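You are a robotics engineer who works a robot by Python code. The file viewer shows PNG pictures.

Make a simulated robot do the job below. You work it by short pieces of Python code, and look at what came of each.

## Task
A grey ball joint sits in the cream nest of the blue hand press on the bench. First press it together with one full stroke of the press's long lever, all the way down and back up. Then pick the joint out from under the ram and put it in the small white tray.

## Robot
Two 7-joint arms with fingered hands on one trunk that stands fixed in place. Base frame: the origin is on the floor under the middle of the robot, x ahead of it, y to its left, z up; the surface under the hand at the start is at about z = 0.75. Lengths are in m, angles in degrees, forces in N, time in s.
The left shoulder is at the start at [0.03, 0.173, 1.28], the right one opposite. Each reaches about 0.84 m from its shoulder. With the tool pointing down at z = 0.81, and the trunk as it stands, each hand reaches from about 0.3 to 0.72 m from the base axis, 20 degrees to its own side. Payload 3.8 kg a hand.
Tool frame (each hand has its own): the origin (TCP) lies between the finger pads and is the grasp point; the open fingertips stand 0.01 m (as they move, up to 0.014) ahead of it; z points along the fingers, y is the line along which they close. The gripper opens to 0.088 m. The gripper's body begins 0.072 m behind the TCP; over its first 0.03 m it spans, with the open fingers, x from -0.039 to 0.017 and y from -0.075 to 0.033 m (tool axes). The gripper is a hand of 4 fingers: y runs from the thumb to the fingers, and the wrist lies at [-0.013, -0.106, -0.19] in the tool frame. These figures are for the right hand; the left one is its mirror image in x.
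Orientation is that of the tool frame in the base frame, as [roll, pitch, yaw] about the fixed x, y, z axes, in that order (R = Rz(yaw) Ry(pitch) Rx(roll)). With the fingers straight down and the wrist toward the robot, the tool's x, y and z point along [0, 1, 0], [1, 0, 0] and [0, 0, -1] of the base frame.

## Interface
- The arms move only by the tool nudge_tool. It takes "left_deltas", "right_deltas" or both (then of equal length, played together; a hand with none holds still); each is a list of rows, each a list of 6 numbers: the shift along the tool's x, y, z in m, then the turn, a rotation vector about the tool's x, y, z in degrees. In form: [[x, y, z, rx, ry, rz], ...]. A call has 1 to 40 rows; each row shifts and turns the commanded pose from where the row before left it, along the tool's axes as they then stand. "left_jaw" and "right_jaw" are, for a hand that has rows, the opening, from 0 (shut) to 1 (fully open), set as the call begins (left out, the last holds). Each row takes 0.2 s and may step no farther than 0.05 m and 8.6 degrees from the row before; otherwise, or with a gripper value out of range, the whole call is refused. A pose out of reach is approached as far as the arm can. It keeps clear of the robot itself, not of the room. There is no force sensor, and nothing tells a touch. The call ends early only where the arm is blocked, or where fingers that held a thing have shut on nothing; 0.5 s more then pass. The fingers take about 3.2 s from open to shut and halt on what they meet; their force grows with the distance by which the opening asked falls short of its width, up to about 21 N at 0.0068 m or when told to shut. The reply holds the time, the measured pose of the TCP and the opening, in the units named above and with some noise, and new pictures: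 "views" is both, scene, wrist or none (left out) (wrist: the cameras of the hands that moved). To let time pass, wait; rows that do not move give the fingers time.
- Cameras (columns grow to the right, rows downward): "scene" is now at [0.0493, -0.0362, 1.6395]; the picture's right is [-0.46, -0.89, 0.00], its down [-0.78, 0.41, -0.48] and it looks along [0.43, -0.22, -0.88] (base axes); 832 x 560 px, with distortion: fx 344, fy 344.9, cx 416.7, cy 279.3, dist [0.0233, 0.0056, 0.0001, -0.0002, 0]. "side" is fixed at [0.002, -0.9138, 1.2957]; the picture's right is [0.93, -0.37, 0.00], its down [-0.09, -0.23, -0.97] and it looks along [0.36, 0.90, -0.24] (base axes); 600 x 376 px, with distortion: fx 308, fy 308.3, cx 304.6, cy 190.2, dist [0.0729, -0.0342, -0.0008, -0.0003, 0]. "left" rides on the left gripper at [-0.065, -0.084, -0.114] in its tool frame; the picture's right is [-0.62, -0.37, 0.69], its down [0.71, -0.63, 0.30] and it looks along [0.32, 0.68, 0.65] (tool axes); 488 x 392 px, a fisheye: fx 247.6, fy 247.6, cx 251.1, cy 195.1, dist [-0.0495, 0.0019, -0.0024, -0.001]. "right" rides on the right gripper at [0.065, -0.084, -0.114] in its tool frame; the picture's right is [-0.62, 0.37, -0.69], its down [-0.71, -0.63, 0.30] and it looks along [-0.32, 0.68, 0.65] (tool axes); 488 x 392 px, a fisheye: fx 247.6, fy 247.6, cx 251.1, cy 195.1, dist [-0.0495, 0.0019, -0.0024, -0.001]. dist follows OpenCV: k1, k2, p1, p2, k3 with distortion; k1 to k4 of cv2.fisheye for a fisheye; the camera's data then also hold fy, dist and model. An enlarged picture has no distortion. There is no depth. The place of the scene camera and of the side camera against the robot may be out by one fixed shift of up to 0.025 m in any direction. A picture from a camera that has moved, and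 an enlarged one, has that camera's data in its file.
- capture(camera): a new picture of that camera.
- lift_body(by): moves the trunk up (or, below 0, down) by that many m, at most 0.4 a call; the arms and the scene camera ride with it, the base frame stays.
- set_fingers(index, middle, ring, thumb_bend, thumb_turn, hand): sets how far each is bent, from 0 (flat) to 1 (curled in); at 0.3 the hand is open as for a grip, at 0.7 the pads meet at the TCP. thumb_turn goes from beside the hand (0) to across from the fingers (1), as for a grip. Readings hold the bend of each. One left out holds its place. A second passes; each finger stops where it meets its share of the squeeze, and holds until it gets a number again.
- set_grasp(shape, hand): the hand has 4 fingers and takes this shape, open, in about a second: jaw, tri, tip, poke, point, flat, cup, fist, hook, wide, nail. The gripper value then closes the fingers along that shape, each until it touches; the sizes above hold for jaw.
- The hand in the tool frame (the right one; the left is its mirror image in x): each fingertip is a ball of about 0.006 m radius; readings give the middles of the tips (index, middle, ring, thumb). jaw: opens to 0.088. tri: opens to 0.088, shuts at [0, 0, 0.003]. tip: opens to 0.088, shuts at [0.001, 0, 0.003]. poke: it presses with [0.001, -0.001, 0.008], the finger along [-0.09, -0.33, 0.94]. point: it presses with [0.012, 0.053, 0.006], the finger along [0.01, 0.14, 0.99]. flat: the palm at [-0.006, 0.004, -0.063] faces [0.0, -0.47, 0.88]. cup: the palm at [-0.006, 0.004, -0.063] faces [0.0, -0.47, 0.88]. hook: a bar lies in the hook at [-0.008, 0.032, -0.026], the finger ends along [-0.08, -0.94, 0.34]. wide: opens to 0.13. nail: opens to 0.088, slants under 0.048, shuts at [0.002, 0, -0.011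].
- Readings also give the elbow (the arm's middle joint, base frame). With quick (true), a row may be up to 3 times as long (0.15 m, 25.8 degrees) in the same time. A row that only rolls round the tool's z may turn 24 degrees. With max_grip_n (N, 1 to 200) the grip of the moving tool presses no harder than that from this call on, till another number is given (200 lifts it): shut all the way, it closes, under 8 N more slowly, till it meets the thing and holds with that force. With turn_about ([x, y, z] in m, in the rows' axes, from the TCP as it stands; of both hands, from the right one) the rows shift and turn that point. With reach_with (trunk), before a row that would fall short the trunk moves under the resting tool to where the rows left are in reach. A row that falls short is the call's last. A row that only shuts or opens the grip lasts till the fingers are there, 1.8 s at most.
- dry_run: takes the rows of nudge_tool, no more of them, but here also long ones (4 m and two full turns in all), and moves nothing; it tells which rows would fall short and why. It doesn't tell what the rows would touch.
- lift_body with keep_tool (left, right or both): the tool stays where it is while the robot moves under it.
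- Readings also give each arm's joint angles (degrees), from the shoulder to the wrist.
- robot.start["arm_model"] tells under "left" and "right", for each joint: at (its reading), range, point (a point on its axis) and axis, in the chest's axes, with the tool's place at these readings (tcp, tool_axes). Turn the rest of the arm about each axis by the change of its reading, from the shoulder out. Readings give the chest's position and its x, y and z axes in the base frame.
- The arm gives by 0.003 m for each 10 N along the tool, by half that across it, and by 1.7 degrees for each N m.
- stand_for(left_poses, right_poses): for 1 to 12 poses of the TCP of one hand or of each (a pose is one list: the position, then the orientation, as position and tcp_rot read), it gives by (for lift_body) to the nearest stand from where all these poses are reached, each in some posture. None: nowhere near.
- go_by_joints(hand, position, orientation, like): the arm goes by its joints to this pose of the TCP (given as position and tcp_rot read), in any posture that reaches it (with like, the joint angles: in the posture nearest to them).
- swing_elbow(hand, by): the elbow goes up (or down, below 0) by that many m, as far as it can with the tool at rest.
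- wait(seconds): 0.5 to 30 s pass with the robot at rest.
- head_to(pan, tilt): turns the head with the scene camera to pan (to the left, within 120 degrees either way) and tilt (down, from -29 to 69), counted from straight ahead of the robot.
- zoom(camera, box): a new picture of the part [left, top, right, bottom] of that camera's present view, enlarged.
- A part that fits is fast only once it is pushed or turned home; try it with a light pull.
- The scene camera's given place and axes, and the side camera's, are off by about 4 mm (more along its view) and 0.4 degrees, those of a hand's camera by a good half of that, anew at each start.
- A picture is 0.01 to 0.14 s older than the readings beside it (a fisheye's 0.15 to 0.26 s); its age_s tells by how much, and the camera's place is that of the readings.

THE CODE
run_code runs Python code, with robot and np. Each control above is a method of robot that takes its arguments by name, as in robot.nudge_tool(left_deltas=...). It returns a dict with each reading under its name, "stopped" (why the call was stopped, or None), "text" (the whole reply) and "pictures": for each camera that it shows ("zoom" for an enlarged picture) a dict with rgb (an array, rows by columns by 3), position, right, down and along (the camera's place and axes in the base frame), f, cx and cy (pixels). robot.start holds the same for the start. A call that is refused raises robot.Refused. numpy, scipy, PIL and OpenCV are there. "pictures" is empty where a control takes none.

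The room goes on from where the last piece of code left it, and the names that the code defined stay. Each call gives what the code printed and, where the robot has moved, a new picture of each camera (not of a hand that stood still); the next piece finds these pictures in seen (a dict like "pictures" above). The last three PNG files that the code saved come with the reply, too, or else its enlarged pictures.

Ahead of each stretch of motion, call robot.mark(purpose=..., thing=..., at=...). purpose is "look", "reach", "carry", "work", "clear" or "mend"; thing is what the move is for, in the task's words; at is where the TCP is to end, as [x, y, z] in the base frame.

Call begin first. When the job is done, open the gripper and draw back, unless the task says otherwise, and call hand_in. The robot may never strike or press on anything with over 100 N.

Request:
begin()

```text
The code runs in /workdir/runs/start0.
time_s: 0.0
left_position: [0.6076, -0.0335, 1.3257]
left_tcp_rot: [-180.0, 0.1, 90.1]
left_grip_width: 0.0877
left_shape: jaw
left_bend: [0.3, 0.3, 0.3, 0.3, 0.97]
left_fingertips: [[-0.005, 0.0483, 0.0012], [0.009, 0.05, 0.0028], [0.022, 0.0501, 0.0001], [-0.0002, -0.05, 0.0003]]
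left_joint angles: [-44.0, 45.6, -28.4, 64.6, -16.1, 47.6, 29.5]
left_elbow: [0.2215, 0.0901, 1.5287]
right_position: [0.3102, -0.4618, 1.3938]
right_tcp_rot: [179.9, 0.0, 90.1]
right_grip_width: 0.0877
right_shape: jaw
right_bend: [0.3, 0.3, 0.3, 0.3, 0.97]
right_fingertips: [[0.0053, 0.0493, 0.0023], [-0.0085, 0.0499, 0.0025], [-0.0234, 0.0494, 0.0003], [-0.0002, -0.0495, 0.0011]]
right_joint angles: [39.7, -14.0, -4.5, 97.6, 14.2, 57.6, -54.6]
right_elbow: [-0.0045, -0.2588, 1.5899]
trunk travel left (down, up): [-0.287, 0.303]
chest position: [0.0004, -0.0014, 1.2795]
chest axes: [[1.0, 0.0, -0.0002], [0.0, 1.0, 0.0001], [0.0002, -0.0001, 1.0]]
head pan, tilt: [-27.6, 61.3]
at 0 s; pictures: scene, right, left, side
```

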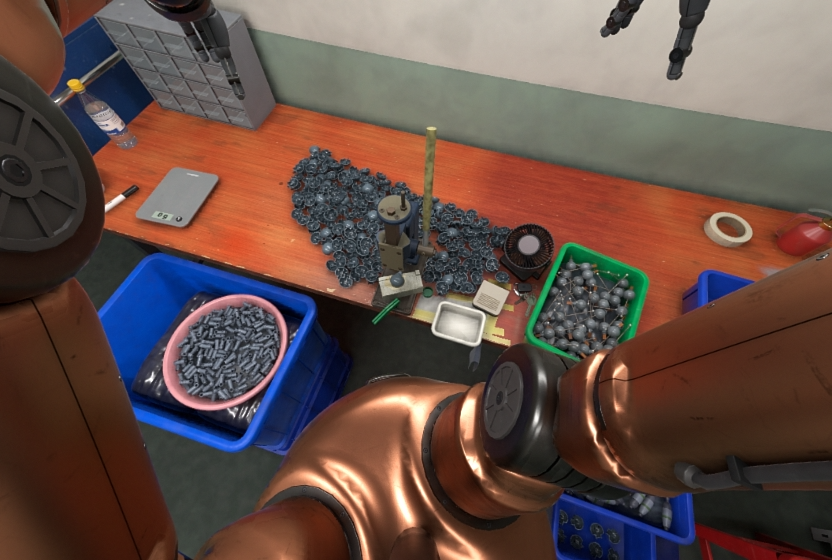

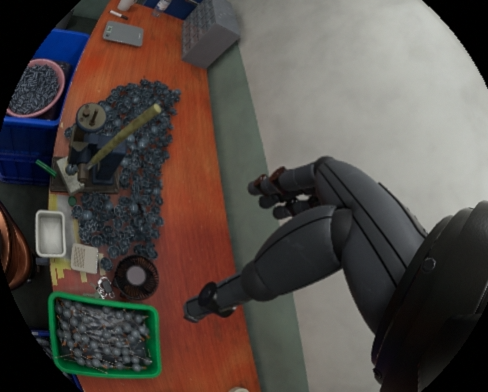

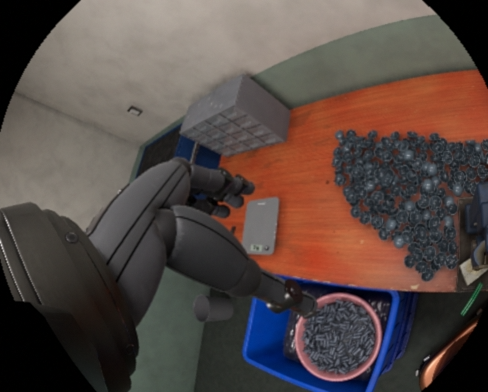

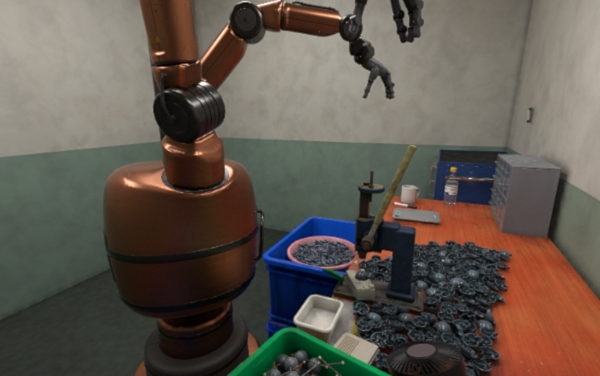

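```python
import numpy as np
from PIL import Image
print(robot.start.keys())
for k,v in robot.start['pictures'].items():
    print(k,{a:b for a,b in v.items() if a!='rgb'})
print(robot.start['arm_model'])
z1=robot.zoom(camera='scene',box=[340,180,480,340])['pictures']['zoom']
z2=robot.zoom(camera='side',box=[310,130,450,330])['pictures']['zoom']
z3=robot.zoom(camera='right',box=[20,80,180,270])['pictures']['zoom']
for z in (z1,z2,z3): print({a:b for a,b in z.items() if a!='rgb'}, z['rgb'].shape)
```

```text
dict_keys(['stopped', 'text', 'time_s', 'left_position', 'left_tcp_rot', 'left_grip_width', 'left_shape', 'left_bend', 'left_fingertips', 'left_joint angles', 'left_elbow', 'right_position', 'right_tcp_rot', 'right_grip_width', 'right_shape', 'right_bend', 'right_fingertips', 'right_joint angles', 'right_elbow', 'trunk travel left (down, up)', 'chest position', 'chest axes', 'head pan, tilt', 'pictures', 'arm_model'])
scene {'position': array([ 0.0493, -0.0362,  1.6395]), 'right': array([-0.4629, -0.8864,  0.    ]), 'down': array([-0.7775,  0.406 , -0.4803]), 'along': array([ 0.4258, -0.2223, -0.8771]), 'f': 344.0, 'cx': 416.7, 'cy': 279.3, 'fy': 344.9, 'dist': array([ 0.0233,  0.0056,  0.0001, -0.0002,  0.    ]), 'model': 'radial', 'age_s': 0.104}
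right {'position': array([ 0.2259, -0.3978,  1.5082]), 'right': array([ 0.3676, -0.6197,  0.6935]), 'down': array([-0.6313, -0.7138, -0.3034]), 'along': array([ 0.683 , -0.3262, -0.6536]), 'f': 247.6, 'cx': 251.1, 'cy': 195.1, 'fy': 247.6, 'dist': array([-0.0495,  0.0019, -0.0024, -0.001 ]), 'model': 'fisheye', 'age_s': 0.224}
left {'position': array([ 0.5227, -0.0972,  1.4391]), 'right': array([-0.3689, -0.6207, -0.6918]), 'down': array([-0.6305,  0.714 , -0.3044]), 'along': array([ 0.6829,  0.324 , -0.6548]), 'f': 247.6, 'cx': 251.1, 'cy': 195.1, 'fy': 247.6, 'dist': array([-0.0495,  0.0019, -0.0024, -0.001 ]), 'model': 'fisheye', 'age_s': 0.175}
side {'position': array([ 0.002 , -0.9138,  1.2957]), 'right': array([ 0.9293, -0.3693,  0.    ]), 'down': array([-0.0895, -0.2253, -0.9702]), 'along': array([ 0.3583,  0.9016, -0.2424]), 'f': 308.0, 'cx': 304.6, 'cy': 190.2, 'fy': 308.3, 'dist': array([ 0.0729, -0.0342, -0.0008, -0.0003,  0.    ]), 'model': 'radial', 'age_s': 0.08}
{'left': {'at': [-43.99, 45.6, -28.42, 64.62, -16.13, 47.57, 29.53], 'range': [[-129.0, 129.0], [-84.0, 118.0], [-147.0, 147.0], [2.0, 147.0], [-164.0, 164.0], [-115.0, 115.0], [-172.0, 172.0]], 'point': [[0.0298, 0.1194, -0.1483], [0.0297, 0.1736, 0.0002], [0.0794, 0.1517, 0.0803], [0.2228, 0.0902, 0.2471], [0.3151, 0.0528, 0.2677], [0.501, -0.0208, 0.237], [0.5432, -0.0208, 0.1811]], 'axis': [[-0.0002, 0.343, 0.9393], [0.6946, 0.6758, -0.2466], [-0.5138, 0.2262, -0.8275], [0.3713, 0.9282, 0.0231], [-0.919, 0.3638, 0.1521], [0.3936, 0.8701, 0.2967], [-0.602, 0.0, 0.7985]], 'slides': [False, False, False, False, False, False, False], 'tcp': [0.607, -0.0334, 0.0472], 'tool_axes': [[0.0, 1.0, -0.0001], [1.0, 0.0, 0.0002], [0.0002, -0.0001, -1.0]]}, 'right': {'at': [39.71, -13.99, -4.49, 97.56, 14.21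, 57.64, -54.62], 'range': [[-129.0, 129.0], [-84.0, 118.0], [-147.0, 147.0], [2.0, 147.0], [-164.0, 164.0], [-115.0, 115.0], [-172.0, 172.0]], 'point': [[0.0298, -0.1191, -0.1483], [0.0297, -0.1733, 0.0003], [0.0117, -0.1914, 0.0936], [-0.0057, -0.2593, 0.311], [0.0589, -0.3349, 0.3323], [0.2031, -0.4742, 0.3054], [0.2453, -0.4743, 0.2495]], 'axis': [[0.0002, 0.3428, -0.9394], [0.6388, 0.7227, 0.2638], [-0.1861, -0.1876, 0.9645], [0.6953, 0.6684, 0.2642], [0.7127, -0.6888, -0.1328], [0.6511, 0.5791, 0.4907], [0.602, -0.0002, -0.7985]], 'slides': [False, False, False, False, False, False, False], 'tcp': [0.3091, -0.4617, 0.1156], 'tool_axes': [[0.0001, 1.0, -0.0002], [1.0, -0.0001, 0.0002], [0.0002, -0.0002, -1.0]]}}
{'position': array([ 0.0493, -0.0362,  1.6395]), 'right': array([-0.4629, -0.8864,  0.    ]), 'down': array([-0.7775,  0.406 , -0.4803]), 'along': array([ 0.4258, -0.2223, -0.8771]), 'f': 1215.8, 'cx': 439.5, 'cy': 349.3, 'age_s': 0.104} (563, 832, 3)
{'position': array([ 0.002 , -0.9138,  1.2957]), 'right': array([ 0.9293, -0.3693,  0.    ]), 'down': array([-0.0895, -0.2253, -0.9702]), 'along': array([ 0.3583,  0.9016, -0.2424]), 'f': 586.0, 'cx': 158.4, 'cy': 114.0, 'age_s': 0.08} (377, 600, 3)
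{'position': array([ 0.2259, -0.3978,  1.5082]), 'right': array([ 0.3676, -0.6197,  0.6935]), 'down': array([-0.6313, -0.7138, -0.3034]), 'along': array([ 0.683 , -0.3262, -0.6536]), 'f': 318.1, 'cx': 582.5, 'cy': 305.6, 'age_s': 0.224} (488, 488, 3)
at 0 s; pictures: 002_zoom.png, 003_zoom.png, 004_zoom.png
```

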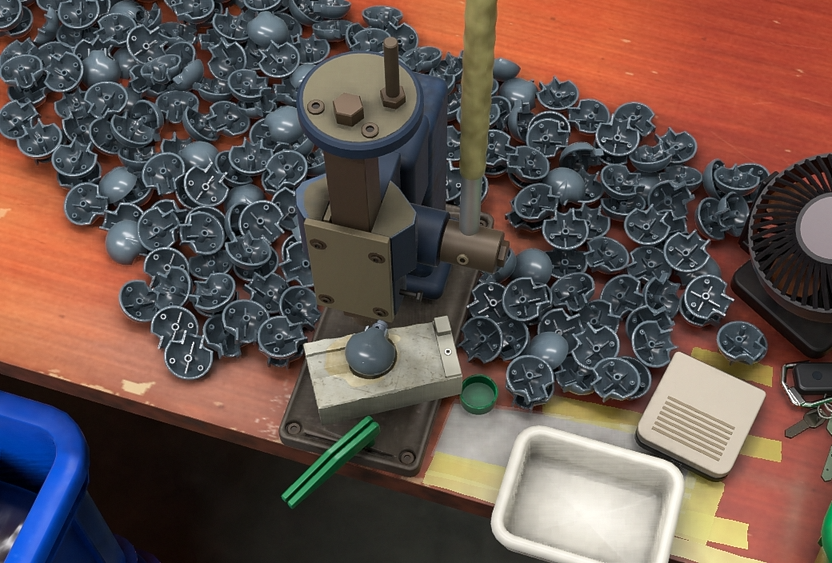

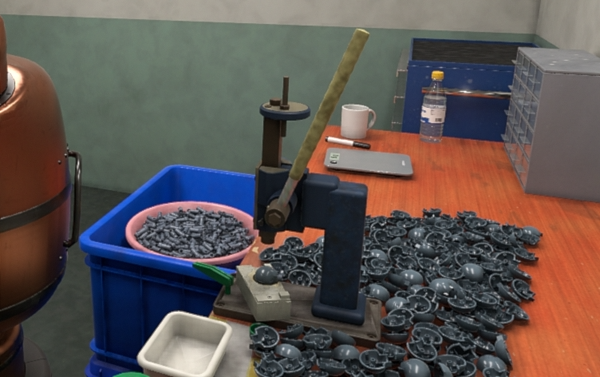

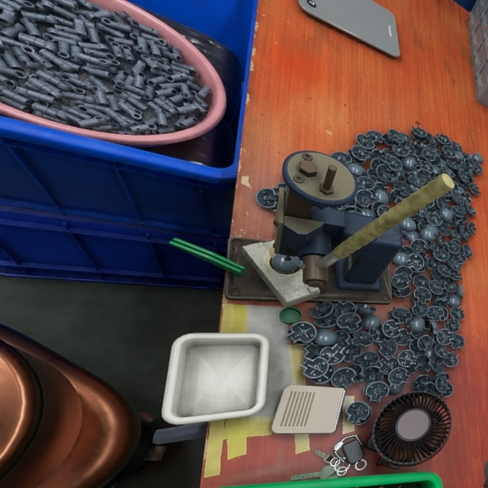

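```python
Z={}
def zm(name,cam,box):
    z=robot.zoom(camera=cam,box=box)['pictures']['zoom']; Z[name]=z
    return z
Z['s1']=z1;Z['d1']=z2;Z['r1']=z3
zm('d2','side',[325,225,415,310])
zm('s2','scene',[365,250,445,330])
zm('r2','right',[30,120,130,210])
for k in ('d2','s2','r2'): print({a:b for a,b in Z[k].items() if a in('f','cx','cy')}, Z[k]['rgb'].shape)
```

```text
{'f': 1379.1, 'cx': 9.6, 'cy': -154.6} (377, 600, 3)
{'f': 2430.5, 'cx': 498.5, 'cy': 206.3} (563, 832, 3)
{'f': 535.8, 'cx': 777.8, 'cy': 351.4} (488, 488, 3)
at 0 s; pictures: 005_zoom.png, 006_zoom.png, 007_zoom.png
```

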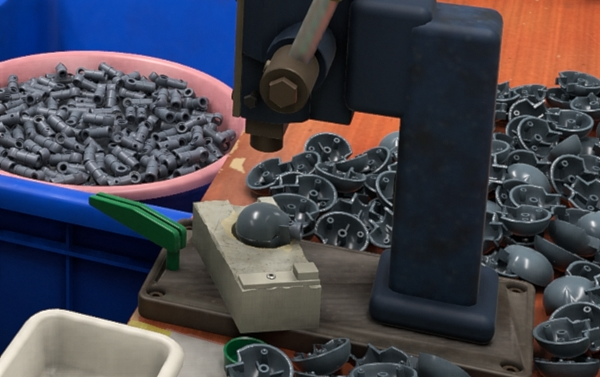

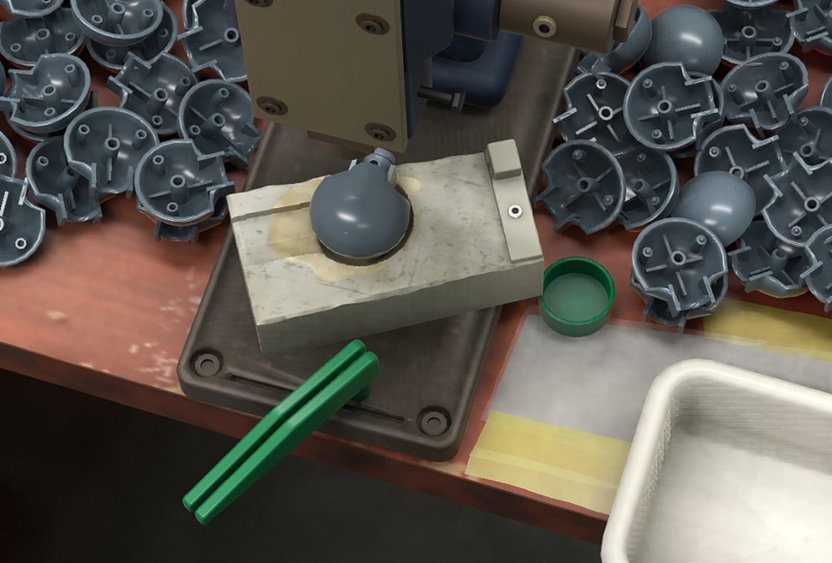

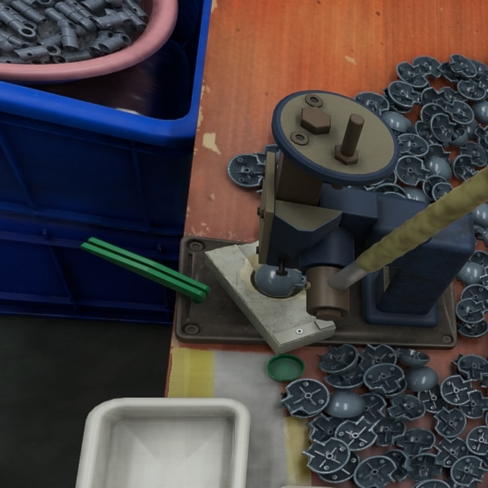

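```python
zm('s3','scene',[380,115,480,215])
zm('d3','side',[350,135,440,255])
zm('r3','right',[110,85,180,155])
for k in ('s3','d3','r3'): print({a:b for a,b in Z[k].items() if a in('f','cx','cy')}, Z[k]['rgb'].shape)
```

```text
{'f': 1957.8, 'cx': 340.4, 'cy': 927.4} (563, 832, 3)
{'f': 971.5, 'cx': 17.5, 'cy': 173.1} (377, 600, 3)
{'f': 1149.8, 'cx': 832.7, 'cy': 666.0} (488, 488, 3)
at 0 s; pictures: 008_zoom.png, 009_zoom.png, 010_zoom.png
```

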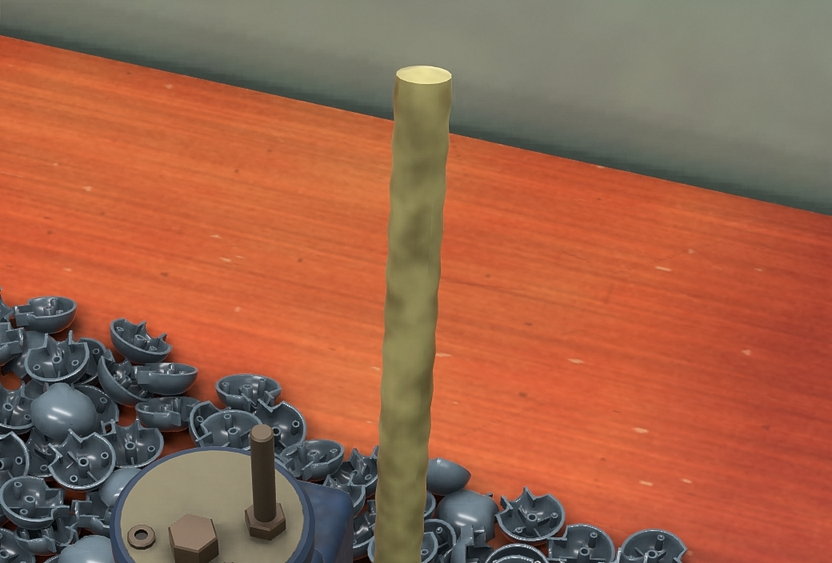

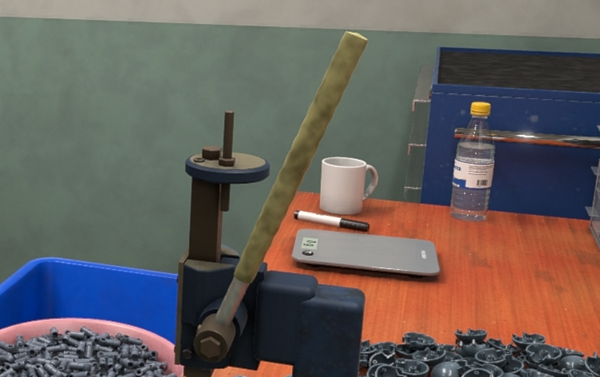

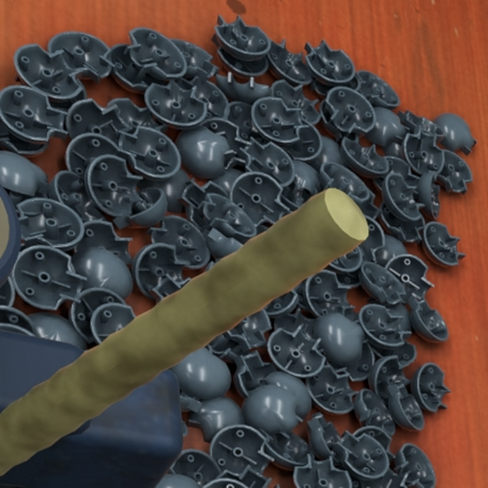

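```python
zm('r4','right',[50,145,110,205])
zm('l1','left',[420,190,488,320])
zm('s4','scene',[375,215,445,285])
for k in ('r4','l1','s4'): print({a:b for a,b in Z[k].items() if a in('f','cx','cy')}, Z[k]['rgb'].shape)
```

```text
{'f': 986.2, 'cx': 1133.9, 'cy': 357.8} (488, 488, 3)
{'f': 224.0, 'cx': 7.4, 'cy': 7.4} (488, 488, 3)
{'f': 2778.1, 'cx': 470.1, 'cy': 517.4} (563, 832, 3)
at 0 s; pictures: 011_zoom.png, 012_zoom.png, 013_zoom.png
```

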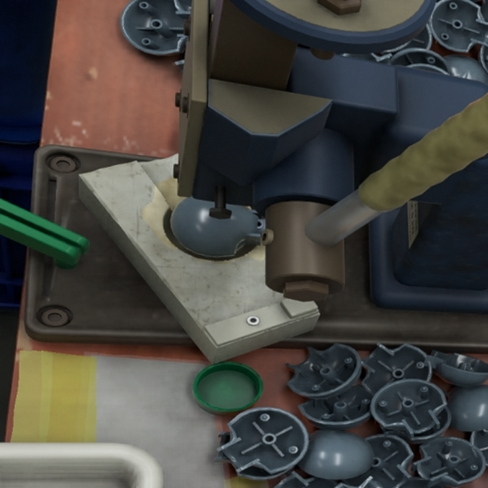

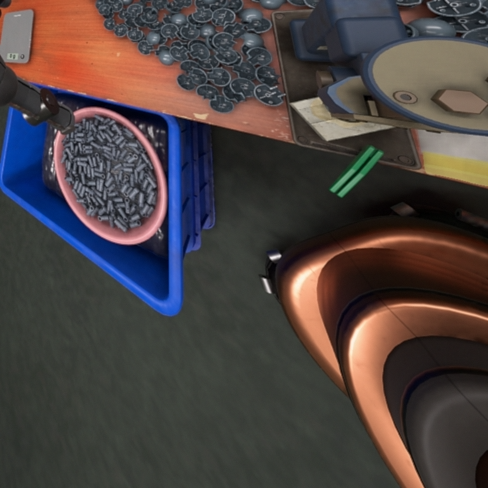

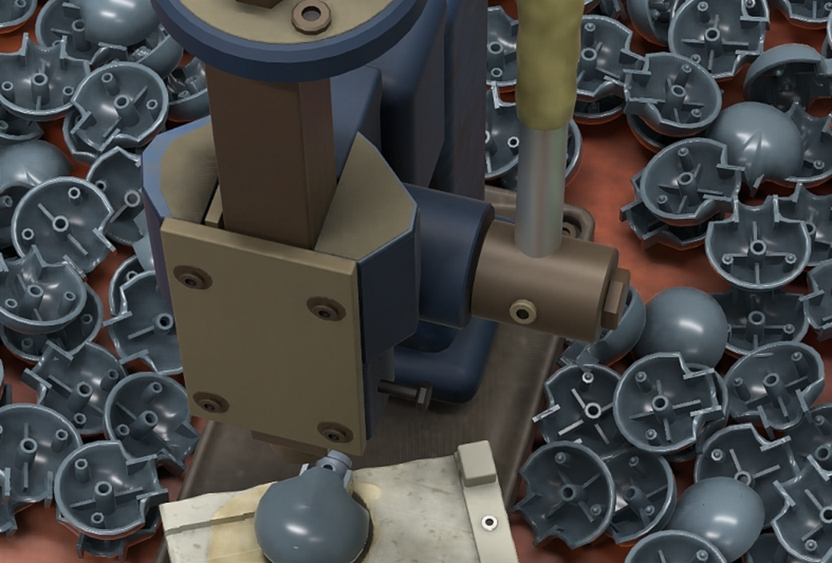

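```python
from scipy.optimize import least_squares
from scipy.spatial.transform import Rotation as Rot
def ray(z,u,v):
    d=z['along']+z['right']*(u-z['cx'])/z['f']+z['down']*(v-z['cy'])/z.get('fy',z['f'])
    return np.array(z['position'],float), d/np.linalg.norm(d)
def tri(rays):
    A=np.zeros((3,3));b=np.zeros(3)
    for o,d in rays:
        M=np.eye(3)-np.outer(d,d);A+=M;b+=M@o
    p=np.linalg.solve(A,b)
    return p,[np.linalg.norm(np.cross(p-o,d)) for o,d in rays]
F={'tip':[('s3',424,75),('d3',356,36),('r3',346,214)],
'rod':[('s3',261,432),('d3',229,112),('r2',356,119)],
'hex':[('s3',192,531),('d3',211,150),('r2',315,116),('l1',460,100)],
'nscrew':[('s2',515,211),('d2',271,276),('r4',253,320)],
'bfr':[('s2',433,421),('d2',155,291),('r4',54,316)],
'bfl':[('s2',207,363),('r4',63,162)],
'hub':[('s4',622,300),('d2',283,93),('r4',307,292)],
}
np.set_printoptions(precision=4,suppress=True)
for k,obs in F.items():
    p,e=tri([ray(Z[n],u,v) for n,u,v in obs]); print(k,p,np.array(e))
    o=[x for x in obs if x[0][0] in 'sd']
    if len(o)>1:
        p,e=tri([ray(Z[n],u,v) for n,u,v in o]); print('    sd',p,np.array(e))
zm('dh','side',[345,0,435,110])
zm('sr','scene',[590,0,720,90])
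zm('sl','scene',[170,20,270,110])
```

```text
tip [ 0.5152 -0.3162  1.2137] [0.007  0.0043 0.0102]
    sd [ 0.5207 -0.3128  1.2168] [0.0002 0.0002]
rod [ 0.4638 -0.2299  1.1435] [0.007  0.0041 0.0097]
    sd [ 0.4685 -0.2252  1.146 ] [0.0003 0.0003]
hex [ 0.4697 -0.1996  1.1021] [0.0045 0.0055 0.0109 0.0049]
    sd [ 0.4708 -0.198   1.1075] [0.0003 0.0003]
nscrew [ 0.439  -0.2533  0.8201] [0.0058 0.0035 0.008 ]
    sd [ 0.4435 -0.249   0.8193] [0.0008 0.0008]
bfr [ 0.3901 -0.193   0.7851] [0.0063 0.0037 0.0086]
    sd [ 0.394  -0.1876  0.7844] [0.0009 0.0009]
bfl [ 0.4585 -0.1247  0.7634] [0.0064 0.0064]
hub [ 0.4196 -0.2849  0.9608] [0.0049 0.0035 0.0068]
    sd [ 0.4235 -0.2813  0.9608] [0.0011 0.0011]
at 0 s; pictures: 014_zoom.png, 015_zoom.png, 016_zoom.png
```

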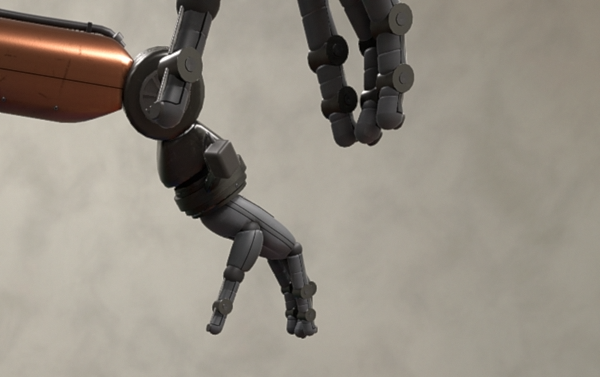

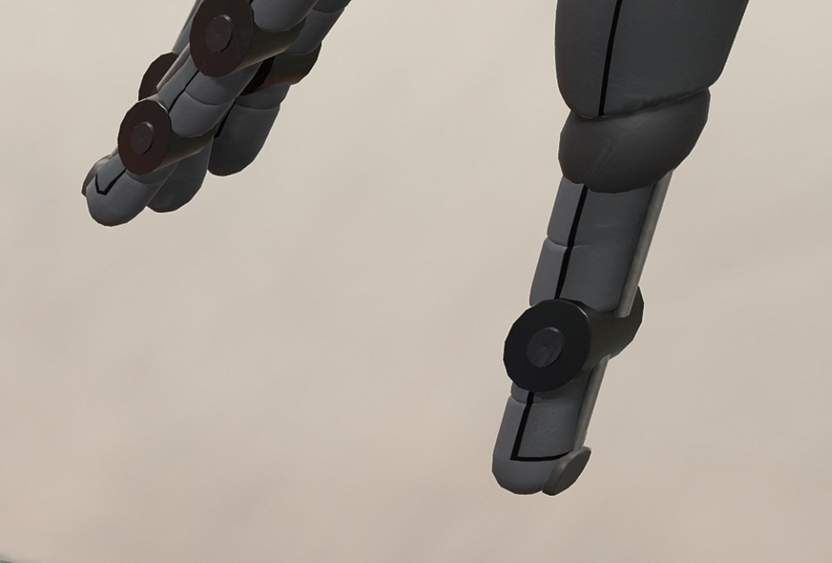

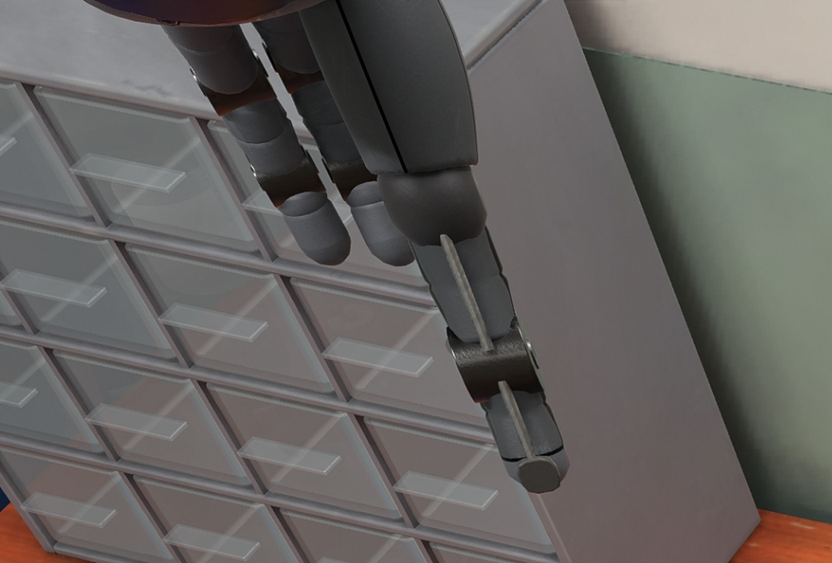

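```python
S=robot.start
def pose(r,h):
    return np.array(r[h+'_position'],float), Rot.from_euler('xyz',r[h+'_tcp_rot'],degrees=True).as_matrix()
def tips(r,h):
    p,R=pose(r,h); return [p+R@np.array(t) for t in r[h+'_fingertips']]
def proj(z,P):
    d=np.array(P)-z['position']
    w=d@z['along']
    return np.array([z['cx']+z['f']*(d@z['right'])/w, z['cy']+z.get('fy',z['f'])*(d@z['down'])/w])
TR=tips(S,'right');TL=tips(S,'left')
for n,T in (('sr',TR),('dh',TR),('sl',TL),('dh',TL)): print(n,[proj(Z[n],t).round(0) for t in T])
known=[('sr',TR[3],524,464),('sr',TR[0],113,200),('sl',TL[3],537,465),('dh',TL[3],215,326),('dh',TR[0],343,133),('dh',TR[1],368,131),('dh',TR[2],391,116),('sl',TL[2],325,240)]
cams='sdrl'
def corr(z,c,x):
    i=cams.index(c)
    dp=x[3+6*i:6+6*i]+(x[:3] if c in 'sd' else 0)
    R=Rot.from_rotvec(x[6+6*i:9+6*i]).as_matrix()
    o=dict(z); o['position']=z['position']+dp
    for k in('right','down','along'): o[k]=R@z[k]
    return o
names=list(F)
def res(x):
    r=[]
    for j,k in enumerate(names):
        P=x[27+3*j:30+3*j]
        for n,u,v in F[k]:
            o,d=ray(corr(Z[n],n[0],x),u,v); r+=list(np.cross(P-o,d)/0.001)
    for n,P,u,v in known:
        o,d=ray(corr(Z[n],n[0],x),u,v); r+=list(np.cross(P-o,d)/0.0015)
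    r+=list(x[:3]/0.02)
    for i,c in enumerate(cams):
        s=1 if c in 'sd' else .6
        r+=list(x[3+6*i:6+6*i]/(0.003*s))+list(x[6+6*i:9+6*i]/np.radians(0.3*s))
    return np.array(r)
x0=np.r_[np.zeros(27),np.concatenate([tri([ray(Z[n],u,v) for n,u,v in F[k]])[0] for k in names])]
sol=least_squares(res,x0);X=sol.x
print(sol.cost,X[:3]);
for i,c in enumerate(cams): print(c,X[3+6*i:6+6*i],np.degrees(X[6+6*i:9+6*i]))
for j,k in enumerate(names): print(k,X[27+3*j:30+3*j])
```

```text
sr [array([ 71., 284.]), array([121., 266.]), array([183., 237.]), array([465., 537.])]
dh [array([347., 175.]), array([367., 171.]), array([389., 160.]), array([172., 155.])]
sl [array([502., 301.]), array([446., 320.]), array([386., 324.]), array([586., 532.])]
dh [array([308., 351.]), array([300., 354.]), array([292., 351.]), array([215., 349.])]
7.872835968335635 [ 0.0022 -0.0026 -0.0172]
s [ 0.0011 -0.0004 -0.0011] [-0.1738  0.2163  0.0796]
d [-0.001   0.0003  0.0007] [-0.1062  0.1305  0.068 ]
r [0.0016 0.0002 0.0011] [ 0.1099 -0.1417 -0.0423]
l [-0.0001 -0.0009  0.0003] [-0.0573  0.0086  0.006 ]
tip [ 0.5208 -0.3154  1.1985]
rod [ 0.4681 -0.2283  1.1278]
hex [ 0.4706 -0.2008  1.0893]
nscrew [ 0.4423 -0.2533  0.8019]
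bfr [ 0.3927 -0.1926  0.7671]
bfl [ 0.4561 -0.1258  0.7641]
hub [ 0.4232 -0.2846  0.9432]
at 0 s; pictures: none, as the robot has not moved
```

```python
zm('d4','side',[340,255,385,300])
zm('s5','scene',[382,262,422,302])
zm('d5','side',[280,280,370,350])
def C(n): return corr(Z[n],n[0],X)
def T(*obs):
    p,e=tri([ray(C(n),u,v) for n,u,v in obs]); return p,np.array(e)
def onz(n,u,v,z):
    o,d=ray(C(n),u,v); return o+d*(z-o[2])/d[2]
print('ball',T(('s2',360,211),('d2',262,227),('r4',210,226)))
print('sleeve start',T(('s4',545,115),('d3',243,279),('r4',372,195)))
print('cover screws', T(('s4',325,308),('r2',263,213)))
print('bbr',T(('s4',573,231),('d2',511,367),('r2',445,330)))
print('bfl',onz('s2',207,363,0.7671),onz('r4',63,162,0.7671))
```

```text
ball (array([ 0.4679, -0.2004,  0.803 ]), array([0.0011, 0.0005, 0.0015]))
sleeve start (array([ 0.4571, -0.2758,  0.9957]), array([0.0006, 0.001 , 0.0015]))
cover screws (array([ 0.4428, -0.2   ,  0.9715]), array([0.0001, 0.0001]))
bbr (array([ 0.5573, -0.3425,  0.7674]), array([0.0059, 0.0024, 0.0076]))
bfl [ 0.4545 -0.1255  0.7671] [ 0.4555 -0.1267  0.7671]
at 0 s; pictures: 017_zoom.png, 018_zoom.png, 019_zoom.png
```

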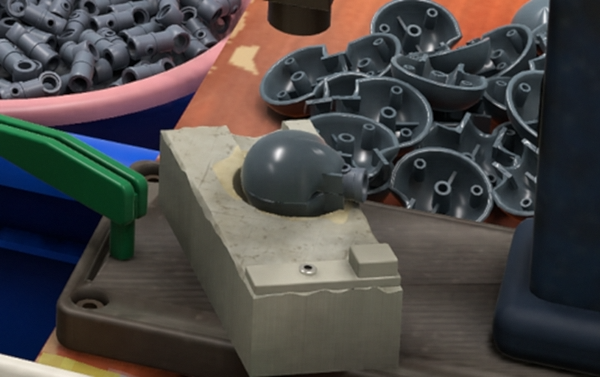

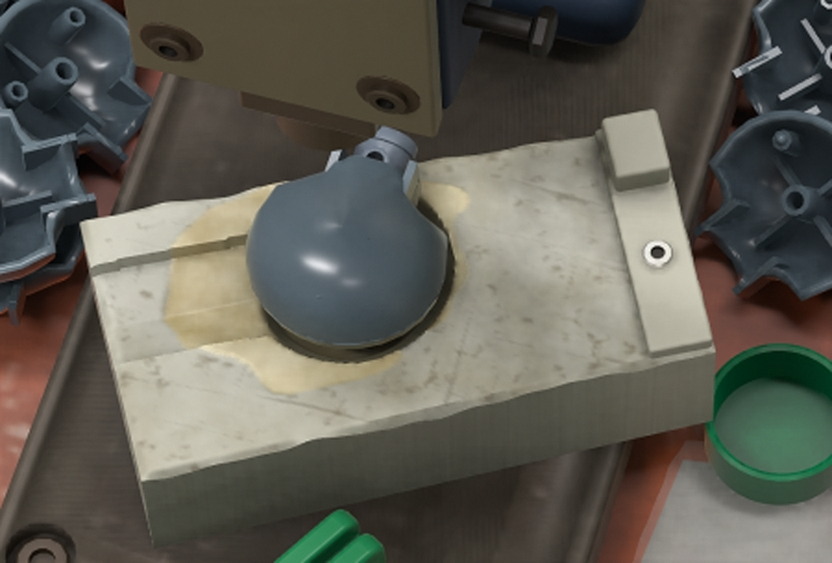

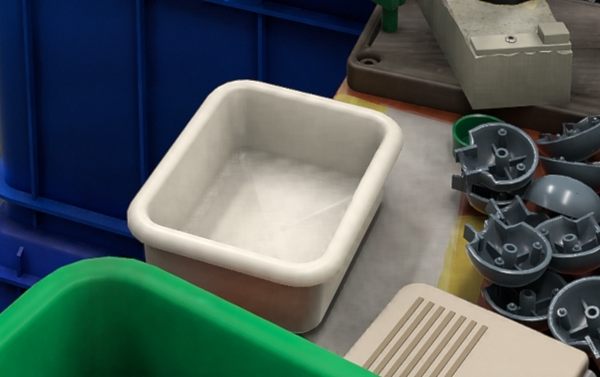

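```python
zb=0.7671
bfr=onz('s2',433,421,zb);bfl=onz('s2',207,363,zb);bbr=onz('s4',573,231,zb);bbr2=onz('d2',511,367,zb);bbl=onz('d2',517,288,zb);bbr3=onz('r2',445,337,zb)
print(bfr,bfl,bbr,bbr2,bbr3,bbl)
for p,q in ((bfr,bbr),(bfr,bbr2),(bfl,bbl),(bfr,bfl),(bbr2,bbl)):
    d=q-p;print(np.degrees(np.arctan2(d[1],d[0])),np.linalg.norm(d))
# lever line from planes
def plane(n,p1,p2):
    o,d1=ray(C(n),*p1);_,d2=ray(C(n),*p2);N=np.cross(d1,d2);N/=np.linalg.norm(N);return N,o
tip=X[27:30]
sl=T(('s4',545,115),('d3',243,279),('r4',372,195))[0]
d=tip-sl;print('lever',d,np.linalg.norm(d),np.degrees(np.arctan2(d[1],d[0])),np.degrees(np.arctan2(np.hypot(d[0],d[1]),d[2])))
u=d/np.linalg.norm(d)
print('pivot est', sl+u*(0.9432-sl[2])/u[2])
print('ram bottom', T(('d4',300,24),('s5',325,125)))
o,dd=ray(C('d4'),300,24); 
for t in np.arange(0.9,1.0,0.01): print(o+dd*t)
print('ball',T(('s5',346,258),('d4',291,176),('r4',210,226)))
print('stub',T(('s5',397,138),('d4',362,186)))
print('nest corners',T(('s5',140,481),('d4',160,130),('r4',79,175)),T(('s5',714,350),('d4',252,294),('r4',216,352)), T(('s5',82,222),('d4',225,126)))
print('green',T(('s2',195,510),('d2',93,199),('r2',87,243)),T(('s2',366,352),('d2',183,230),('r2',205,292)))
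```

```text
[ 0.3925 -0.1921  0.7671] [ 0.4545 -0.1255  0.7671] [ 0.5537 -0.3472  0.7671] [ 0.5555 -0.3457  0.7671] [ 0.5551 -0.3427  0.7671] [ 0.6191 -0.2783  0.7671]
-43.90297334256825 0.22367672853227477
-43.306479694552245 0.2238925430260776
-42.846126693480855 0.22458456167992785
47.077440204383635 0.09091495782686901
46.646812720651525 0.0927173923310763
lever [ 0.0637 -0.0396  0.2027] 0.21615801114687716 -31.894850803077976 20.30016316340051
pivot est [ 0.4406 -0.2655  0.9432]
ram bottom (array([ 0.4686, -0.1979,  0.8597]), array([0.0025, 0.0025]))
[ 0.4446 -0.2385  0.8843]
[ 0.4495 -0.231   0.8799]
[ 0.4544 -0.2235  0.8755]
[ 0.4593 -0.2159  0.8711]
[ 0.4642 -0.2084  0.8667]
[ 0.4691 -0.2009  0.8623]
[ 0.474  -0.1933  0.8579]
[ 0.4789 -0.1858  0.8535]
[ 0.4838 -0.1783  0.8491]
[ 0.4888 -0.1708  0.8448]
ball (array([ 0.4679, -0.2001,  0.8028]), array([0.0007, 0.001 , 0.0014]))
stub (array([ 0.486 , -0.2193,  0.8057]), array([0.0002, 0.0002]))
nest corners (array([ 0.4461, -0.146 ,  0.7976]), array([0.0006, 0.0005, 0.0008])) (array([ 0.4198, -0.2552,  0.7984]), array([0.0014, 0.0008, 0.0018])) (array([ 0.4827, -0.1539,  0.8041]), array([0.0138, 0.0138]))
green (array([ 0.3933, -0.0953,  0.7858]), array([0.0003, 0.0007, 0.0005])) (array([ 0.4185, -0.1782,  0.798 ]), array([0.0019, 0.0023, 0.001 ]))
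at 0 s; pictures: none, as the robot has not moved
```

```python
import cv2
zm('d6','side',[90,120,430,376])
az=np.radians(-43.3)
A=np.array([np.cos(az),np.sin(az),0]);B=np.array([-np.sin(az),np.cos(az),0]);U=np.array([0,0,1.])
RAM=np.array([0.4685,-0.2005,0])
def pf(p): d=np.array(p)-RAM; return np.array([d@A,d@B,d[2]])
def fp(a,b,z): return RAM+a*A+b*B+z*U
N1,_=plane('s4',(480,262),(612,296));N2,_=plane('r4',(302,205),(307,290))
h=np.cross(N1,N2);h/=np.linalg.norm(h);print('hub axis',h,h@A,h@B)
print(pf(tip),pf(sl),pf(X[27+18:30+18]))
print('setscrew',pf(T(('s4',522,312),('r4',268,236))[0]))
PIV=fp(0.0245,-0.0665,0.9432)
def rotP(P,th): return PIV+Rot.from_rotvec(-B*np.radians(th)).apply(P-PIV)
def draw(n,pts,fn,col=(255,0,0),z=None):
    z=z or C(n)
    im=z['rgb'].copy()
    for P in pts:
        q=proj(z,P); cv2.circle(im,(int(round(q[0])),int(round(q[1]))),2,col,-1)
    Image.fromarray(im).save(fn)
arc=[rotP(tip,t) for t in range(0,151,10)]
print(np.array(arc))
zm('s6','scene',[230,260,560,560])
zm('r6','right',[0,130,100,320])
draw('d6',arc,'a.png');draw('s6',arc,'b.png');draw('l1',arc,'c.png')
```

```text
hub axis [0.643  0.7576 0.1127] -0.05161004926677523 0.992289967798362
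[ 0.1169 -0.0478  1.1985] [ 0.0433 -0.0626  0.9957] [ 0.0248 -0.0923  0.9432]
setscrew [ 0.0104 -0.0664  0.9466]
[[ 0.5208 -0.3154  1.1985]
 [ 0.4875 -0.2841  1.2106]
 [ 0.4532 -0.2517  1.2147]
 [ 0.4189 -0.2194  1.2104]
 [ 0.3856 -0.1881  1.1981]
 [ 0.3544 -0.1587  1.178 ]
 [ 0.3263 -0.1322  1.1508]
 [ 0.302  -0.1093  1.1173]
 [ 0.2823 -0.0907  1.0785]
 [ 0.2678 -0.077   1.0356]
 [ 0.2589 -0.0687  0.9898]
 [ 0.256  -0.0659  0.9427]
 [ 0.259  -0.0688  0.8956]
 [ 0.268  -0.0773  0.8499]
 [ 0.2826 -0.091   0.807 ]
 [ 0.3024 -0.1097  0.7683]]
at 0 s; pictures: a.png, b.png, c.png
```

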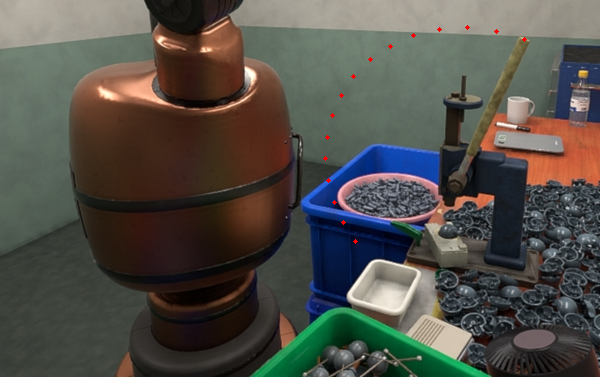

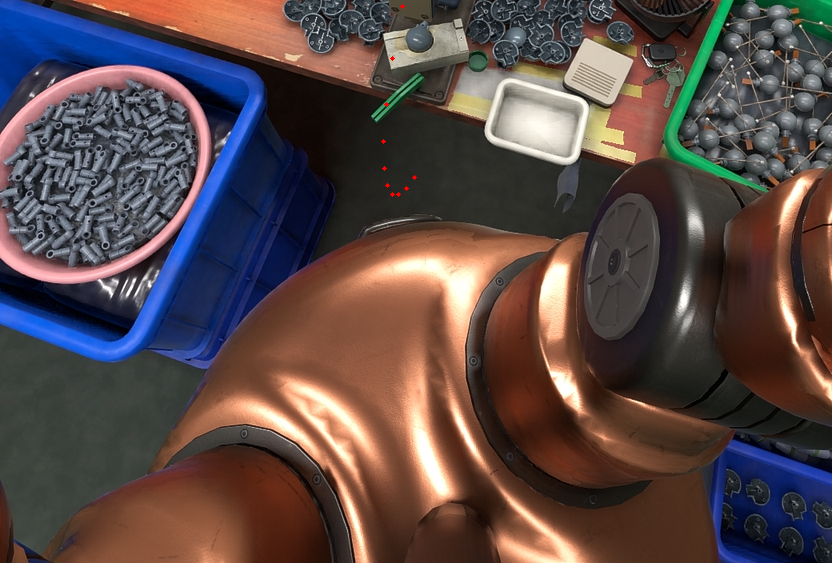

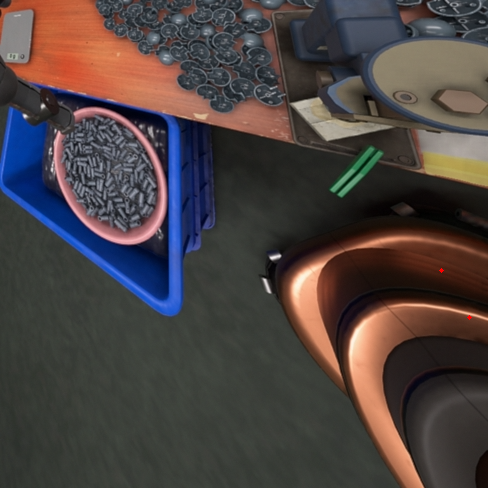

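```python
AM=S['arm_model']
def fk(h,q,chest=np.array([0,0,1.2795]),pts=False):
    m=AM[h];R=np.eye(3);t=np.zeros(3);P=[];ax=[]
    for i in range(7):
        p=np.array(m['point'][i]);a=np.array(m['axis'][i]);a=a/np.linalg.norm(a)
        P.append(R@p+t+chest);ax.append(R@a)
        Ri=Rot.from_rotvec(a*np.radians(q[i]-m['at'][i])).as_matrix()
        t=R@(p-Ri@p)+t;R=R@Ri
    p=R@np.array(m['tcp'])+t+chest;Rt=R@np.array(m['tool_axes']).T
    return (p,Rt,np.array(P),np.array(ax)) if pts else (p,Rt)
def ik(h,p,R,q0,chest=np.array([0,0,1.2795]),it=60):
    q=np.array(q0,float);rg=np.array(AM[h]['range']);mid=rg.mean(1);half=(rg[:,1]-rg[:,0])/2
    for k in range(it):
        pp,RR,P,ax=fk(h,q,chest,True)
        e=np.r_[p-pp,0.3*Rot.from_matrix(R@RR.T).as_rotvec()]
        J=np.vstack([np.cross(ax,pp-P).T,0.3*ax.T])
        Ji=J.T@np.linalg.inv(J@J.T+1e-5*np.eye(6))
        g=-((q-mid)/half)**3*0.1*(k<it-10)
        dq=Ji@e+(np.eye(7)-Ji@J)@g
        dq*=min(1,0.2/max(1e-9,abs(dq).max()))
        q=np.clip(q+np.degrees(dq),rg[:,0],rg[:,1])
    return q,np.linalg.norm(e)
LD=(tip-PIV)/np.linalg.norm(tip-PIV)
def lever_pose(th,r,phi,beta=0,off=(-0.008,0,-0.004)):
    x=LD;t=np.cross(-B,x);t/=np.linalg.norm(t);b=np.cross(t,x)
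    if b@B<0:b=-b
    z=np.cos(np.radians(phi))*b+np.sin(np.radians(phi))*t
    R=np.c_[x,np.cross(z,x),z]@Rot.from_euler('y',beta,degrees=True).as_matrix()
    p=PIV+r*LD-R@np.array(off)
    Q=Rot.from_rotvec(-B*np.radians(th)).as_matrix()
    return PIV+Q@(p-PIV),Q@R
from scipy.spatial.transform import Slerp
def interp(P0,P1,n):
    s=Slerp([0,1],Rot.from_matrix([P0[1],P1[1]]))
    return [(P0[0]+(P1[0]-P0[0])*k/n,s(k/n).as_matrix()) for k in range(1,n+1)]
np.set_printoptions(precision=3,suppress=True,linewidth=170)
for phi in (0,20,40,60):
    q=S['right_joint angles']
    for P in interp(pose(S,'right'),lever_pose(0,0.22,phi),8): q,e=ik('right',*P,q,it=25)
    print('phi',phi)
    for th in range(0,151,10):
        P=lever_pose(th,0.22,phi);q,e=ik('right',*P,q,it=25)
        if th%30==0:
            J=fk('right',q,pts=True)[2]
            print(th,q.round(0),round(e,4),'tcp',P[0],'elb',J[3],'wr',J[5])
```

```text
phi 0
0 [ 36.  33.  -2. 124. 127.  58. -77.] 0.0 tcp [ 0.51  -0.304  1.157] elb [ 0.196 -0.375  1.471] wr [ 0.308 -0.375  1.193]
30 [  44.   42.    5.  144.  130.   91. -127.] 0.0 tcp [ 0.425 -0.224  1.167] elb [ 0.205 -0.403  1.426] wr [ 0.219 -0.291  1.149]
60 [  62.   72.   11.  142.   97.   99. -172.] 0.0459 tcp [ 0.348 -0.151  1.117] elb [ 0.185 -0.456  1.249] wr [ 0.158 -0.234  1.049]
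90 [ 114.  110.   32.  119.   31.   54. -170.] 0.0 tcp [ 0.299 -0.105  1.02 ] elb [-0.069 -0.384  1.054] wr [ 0.142 -0.218  0.921]
120 [ 107.  118.   39.   85.    5.   77. -172.] 0.0425 tcp [ 0.291 -0.098  0.903] elb [-0.028 -0.363  1.023] wr [ 0.163 -0.288  0.805]
150 [  90.  118.   65.   47.  -20.   98. -172.] 0.1729 tcp [ 0.328 -0.132  0.797] elb [ 0.062 -0.378  1.03 ] wr [ 0.238 -0.47   0.806]
phi 20
0 [ 52.  41.  12. 108.  93.  57. -57.] 0.0 tcp [ 0.509 -0.304  1.157] elb [ 0.182 -0.42   1.426] wr [ 0.339 -0.438  1.171]
30 [  60.   38.   18.  134.  104.   67. -111.] 0.0 tcp [ 0.424 -0.223  1.167] elb [ 0.152 -0.43   1.436] wr [ 0.252 -0.356  1.163]
60 [  65.   56.   15.  143.   96.   76. -166.] 0.0 tcp [ 0.347 -0.15   1.116] elb [ 0.158 -0.466  1.336] wr [ 0.179 -0.288  1.095]
90 [ 114.  100.   37.  131.   33.   31. -167.] 0.0 tcp [ 0.298 -0.105  1.019] elb [-0.078 -0.422  1.102] wr [ 0.141 -0.252  0.987]
120 [ 118.  116.   38.  104.   -4.   49. -167.] 0.0 tcp [ 0.291 -0.098  0.902] elb [-0.081 -0.356  1.036] wr [ 0.147 -0.258  0.868]
150 [ 110.  118.   55.   73.  -25.   70. -172.] 0.1296 tcp [ 0.328 -0.133  0.796] elb [-0.039 -0.367  1.029] wr [ 0.161 -0.405  0.809]
phi 40
0 [ 56.  52.  19.  88.  65.  68. -36.] 0.0 tcp [ 0.508 -0.303  1.158] elb [ 0.193 -0.439  1.367] wr [ 0.39  -0.486  1.146]
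30 [ 68.  41.  30. 119.  72.  55. -84.] 0.0 tcp [ 0.423 -0.223  1.166] elb [ 0.135 -0.447  1.419] wr [ 0.305 -0.406  1.176]
60 [  74.   46.   31.  140.   85.   49. -144.] 0.0 tcp [ 0.346 -0.15   1.115] elb [ 0.118 -0.466  1.388] wr [ 0.221 -0.327  1.143]
90 [  68.   65.   14.  141.   91.   57. -172.] 0.156 tcp [ 0.297 -0.105  1.018] elb [ 0.154 -0.473  1.281] wr [ 0.162 -0.272  1.059]
120 [ 117.  106.   36.  122.    3.   19. -172.] 0.0012 tcp [ 0.291 -0.099  0.901] elb [-0.087 -0.396  1.074] wr [ 0.138 -0.248  0.941]
150 [ 124.  118.   47.   93.  -32.   42. -172.] 0.0895 tcp [ 0.328 -0.134  0.795] elb [-0.1   -0.341  1.035] wr [ 0.127 -0.328  0.838]
phi 60
0 [ 55.  66.  28.  63.  45.  86. -20.] 0.0 tcp [ 0.507 -0.304  1.158] elb [ 0.22  -0.435  1.291] wr [ 0.455 -0.512  1.12 ]
30 [ 66.  47.  37. 103.  42.  61. -56.] 0.0 tcp [ 0.421 -0.223  1.166] elb [ 0.153 -0.452  1.389] wr [ 0.373 -0.434  1.186]
60 [  79.   45.   47.  132.   50.   31. -102.] 0.0 tcp [ 0.344 -0.151  1.115] elb [ 0.103 -0.466  1.398] wr [ 0.278 -0.345  1.187]
90 [  95.   75.   51.  147.    2.  -10. -106.] 0.0 tcp [ 0.296 -0.105  1.017] elb [ 0.03  -0.494  1.229] wr [ 0.196 -0.267  1.122]
120 [ 78.  84.  19. 136. -61. -41. -84.] 0.0 tcp [ 0.29 -0.1   0.9 ] elb [ 0.106 -0.47   1.173] wr [ 0.148 -0.222  1.01 ]
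150 [ 64.  98.   4. 108. -74. -67. -90.] 0.0 tcp [ 0.328 -0.135  0.794] elb [ 0.172 -0.411  1.111] wr [ 0.147 -0.222  0.879]
at 0 s; pictures: none, as the robot has not moved
```

```python
import time
def rodr(a,t):
    K=np.array([[0,-a[2],a[1]],[a[2],0,-a[0]],[-a[1],a[0],0]]);return np.eye(3)+np.sin(t)*K+(1-np.cos(t))*K@K
PRE={h:(np.array(AM[h]['point']),np.array([np.array(a)/np.linalg.norm(a) for a in AM[h]['axis']]),np.array(AM[h]['at'])) for h in AM}
def fk(h,q,chest=np.array([0,0,1.2795]),pts=False):
    m=AM[h];R=np.eye(3);t=np.zeros(3);P=[];ax=[];pp,aa,at=PRE[h]
    for i in range(7):
        p=pp[i];a=aa[i]
        P.append(R@p+t+chest);ax.append(R@a)
        Ri=rodr(a,np.radians(q[i]-at[i]))
        t=R@(p-Ri@p)+t;R=R@Ri
    p=R@np.array(m['tcp'])+t+chest;Rt=R@np.array(m['tool_axes']).T
    return (p,Rt,np.array(P),np.array(ax)) if pts else (p,Rt)
t0=time.time();out=[]
rg=np.array(AM['right']['range'])
for lift in (0,0.1,0.2,0.28):
  ch=np.array([0,0,1.2795+lift])
  for phi in (30,45,60,75,90):
    for beta in (-60,-30,0,30):
        q=S['right_joint angles'];p0,R0=pose(S,'right')
        for P in interp((p0+U*lift,R0),lever_pose(0,0.22,phi,beta),6): q,e=ik('right',*P,q,ch,it=14)
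        Q=[];E=0
        for th in range(0,141,10):
            P=lever_pose(th,0.22,phi,beta);q,e=ik('right',*P,q,ch,it=14);Q.append(q);E=max(E,e)
        Q=np.array(Q)
        mar=np.minimum(Q-rg[:,0],rg[:,1]-Q).min()
        out.append((lift,phi,beta,round(E,4),round(mar),round(abs(np.diff(Q,axis=0)).max()),round(abs(Q[:,5]).min())))
for o in out:
    if o[3]<0.002: print(o)
print(time.time()-t0)
```

```text
(0, 30, 30, np.float64(0.0), 3, 13, 50)
(0, 45, 30, np.float64(0.0), 10, 13, 28)
(0, 60, 30, np.float64(0.0), 20, 13, 5)
(0, 75, 30, np.float64(0.0), 9, 14, 4)
(0.1, 30, 30, np.float64(0.0), 1, 13, 63)
(0.1, 45, 30, np.float64(0.0), 7, 14, 40)
(0.1, 60, 30, np.float64(0.0), 10, 15, 17)
4.684062957763672
at 0 s; pictures: none, as the robot has not moved
```

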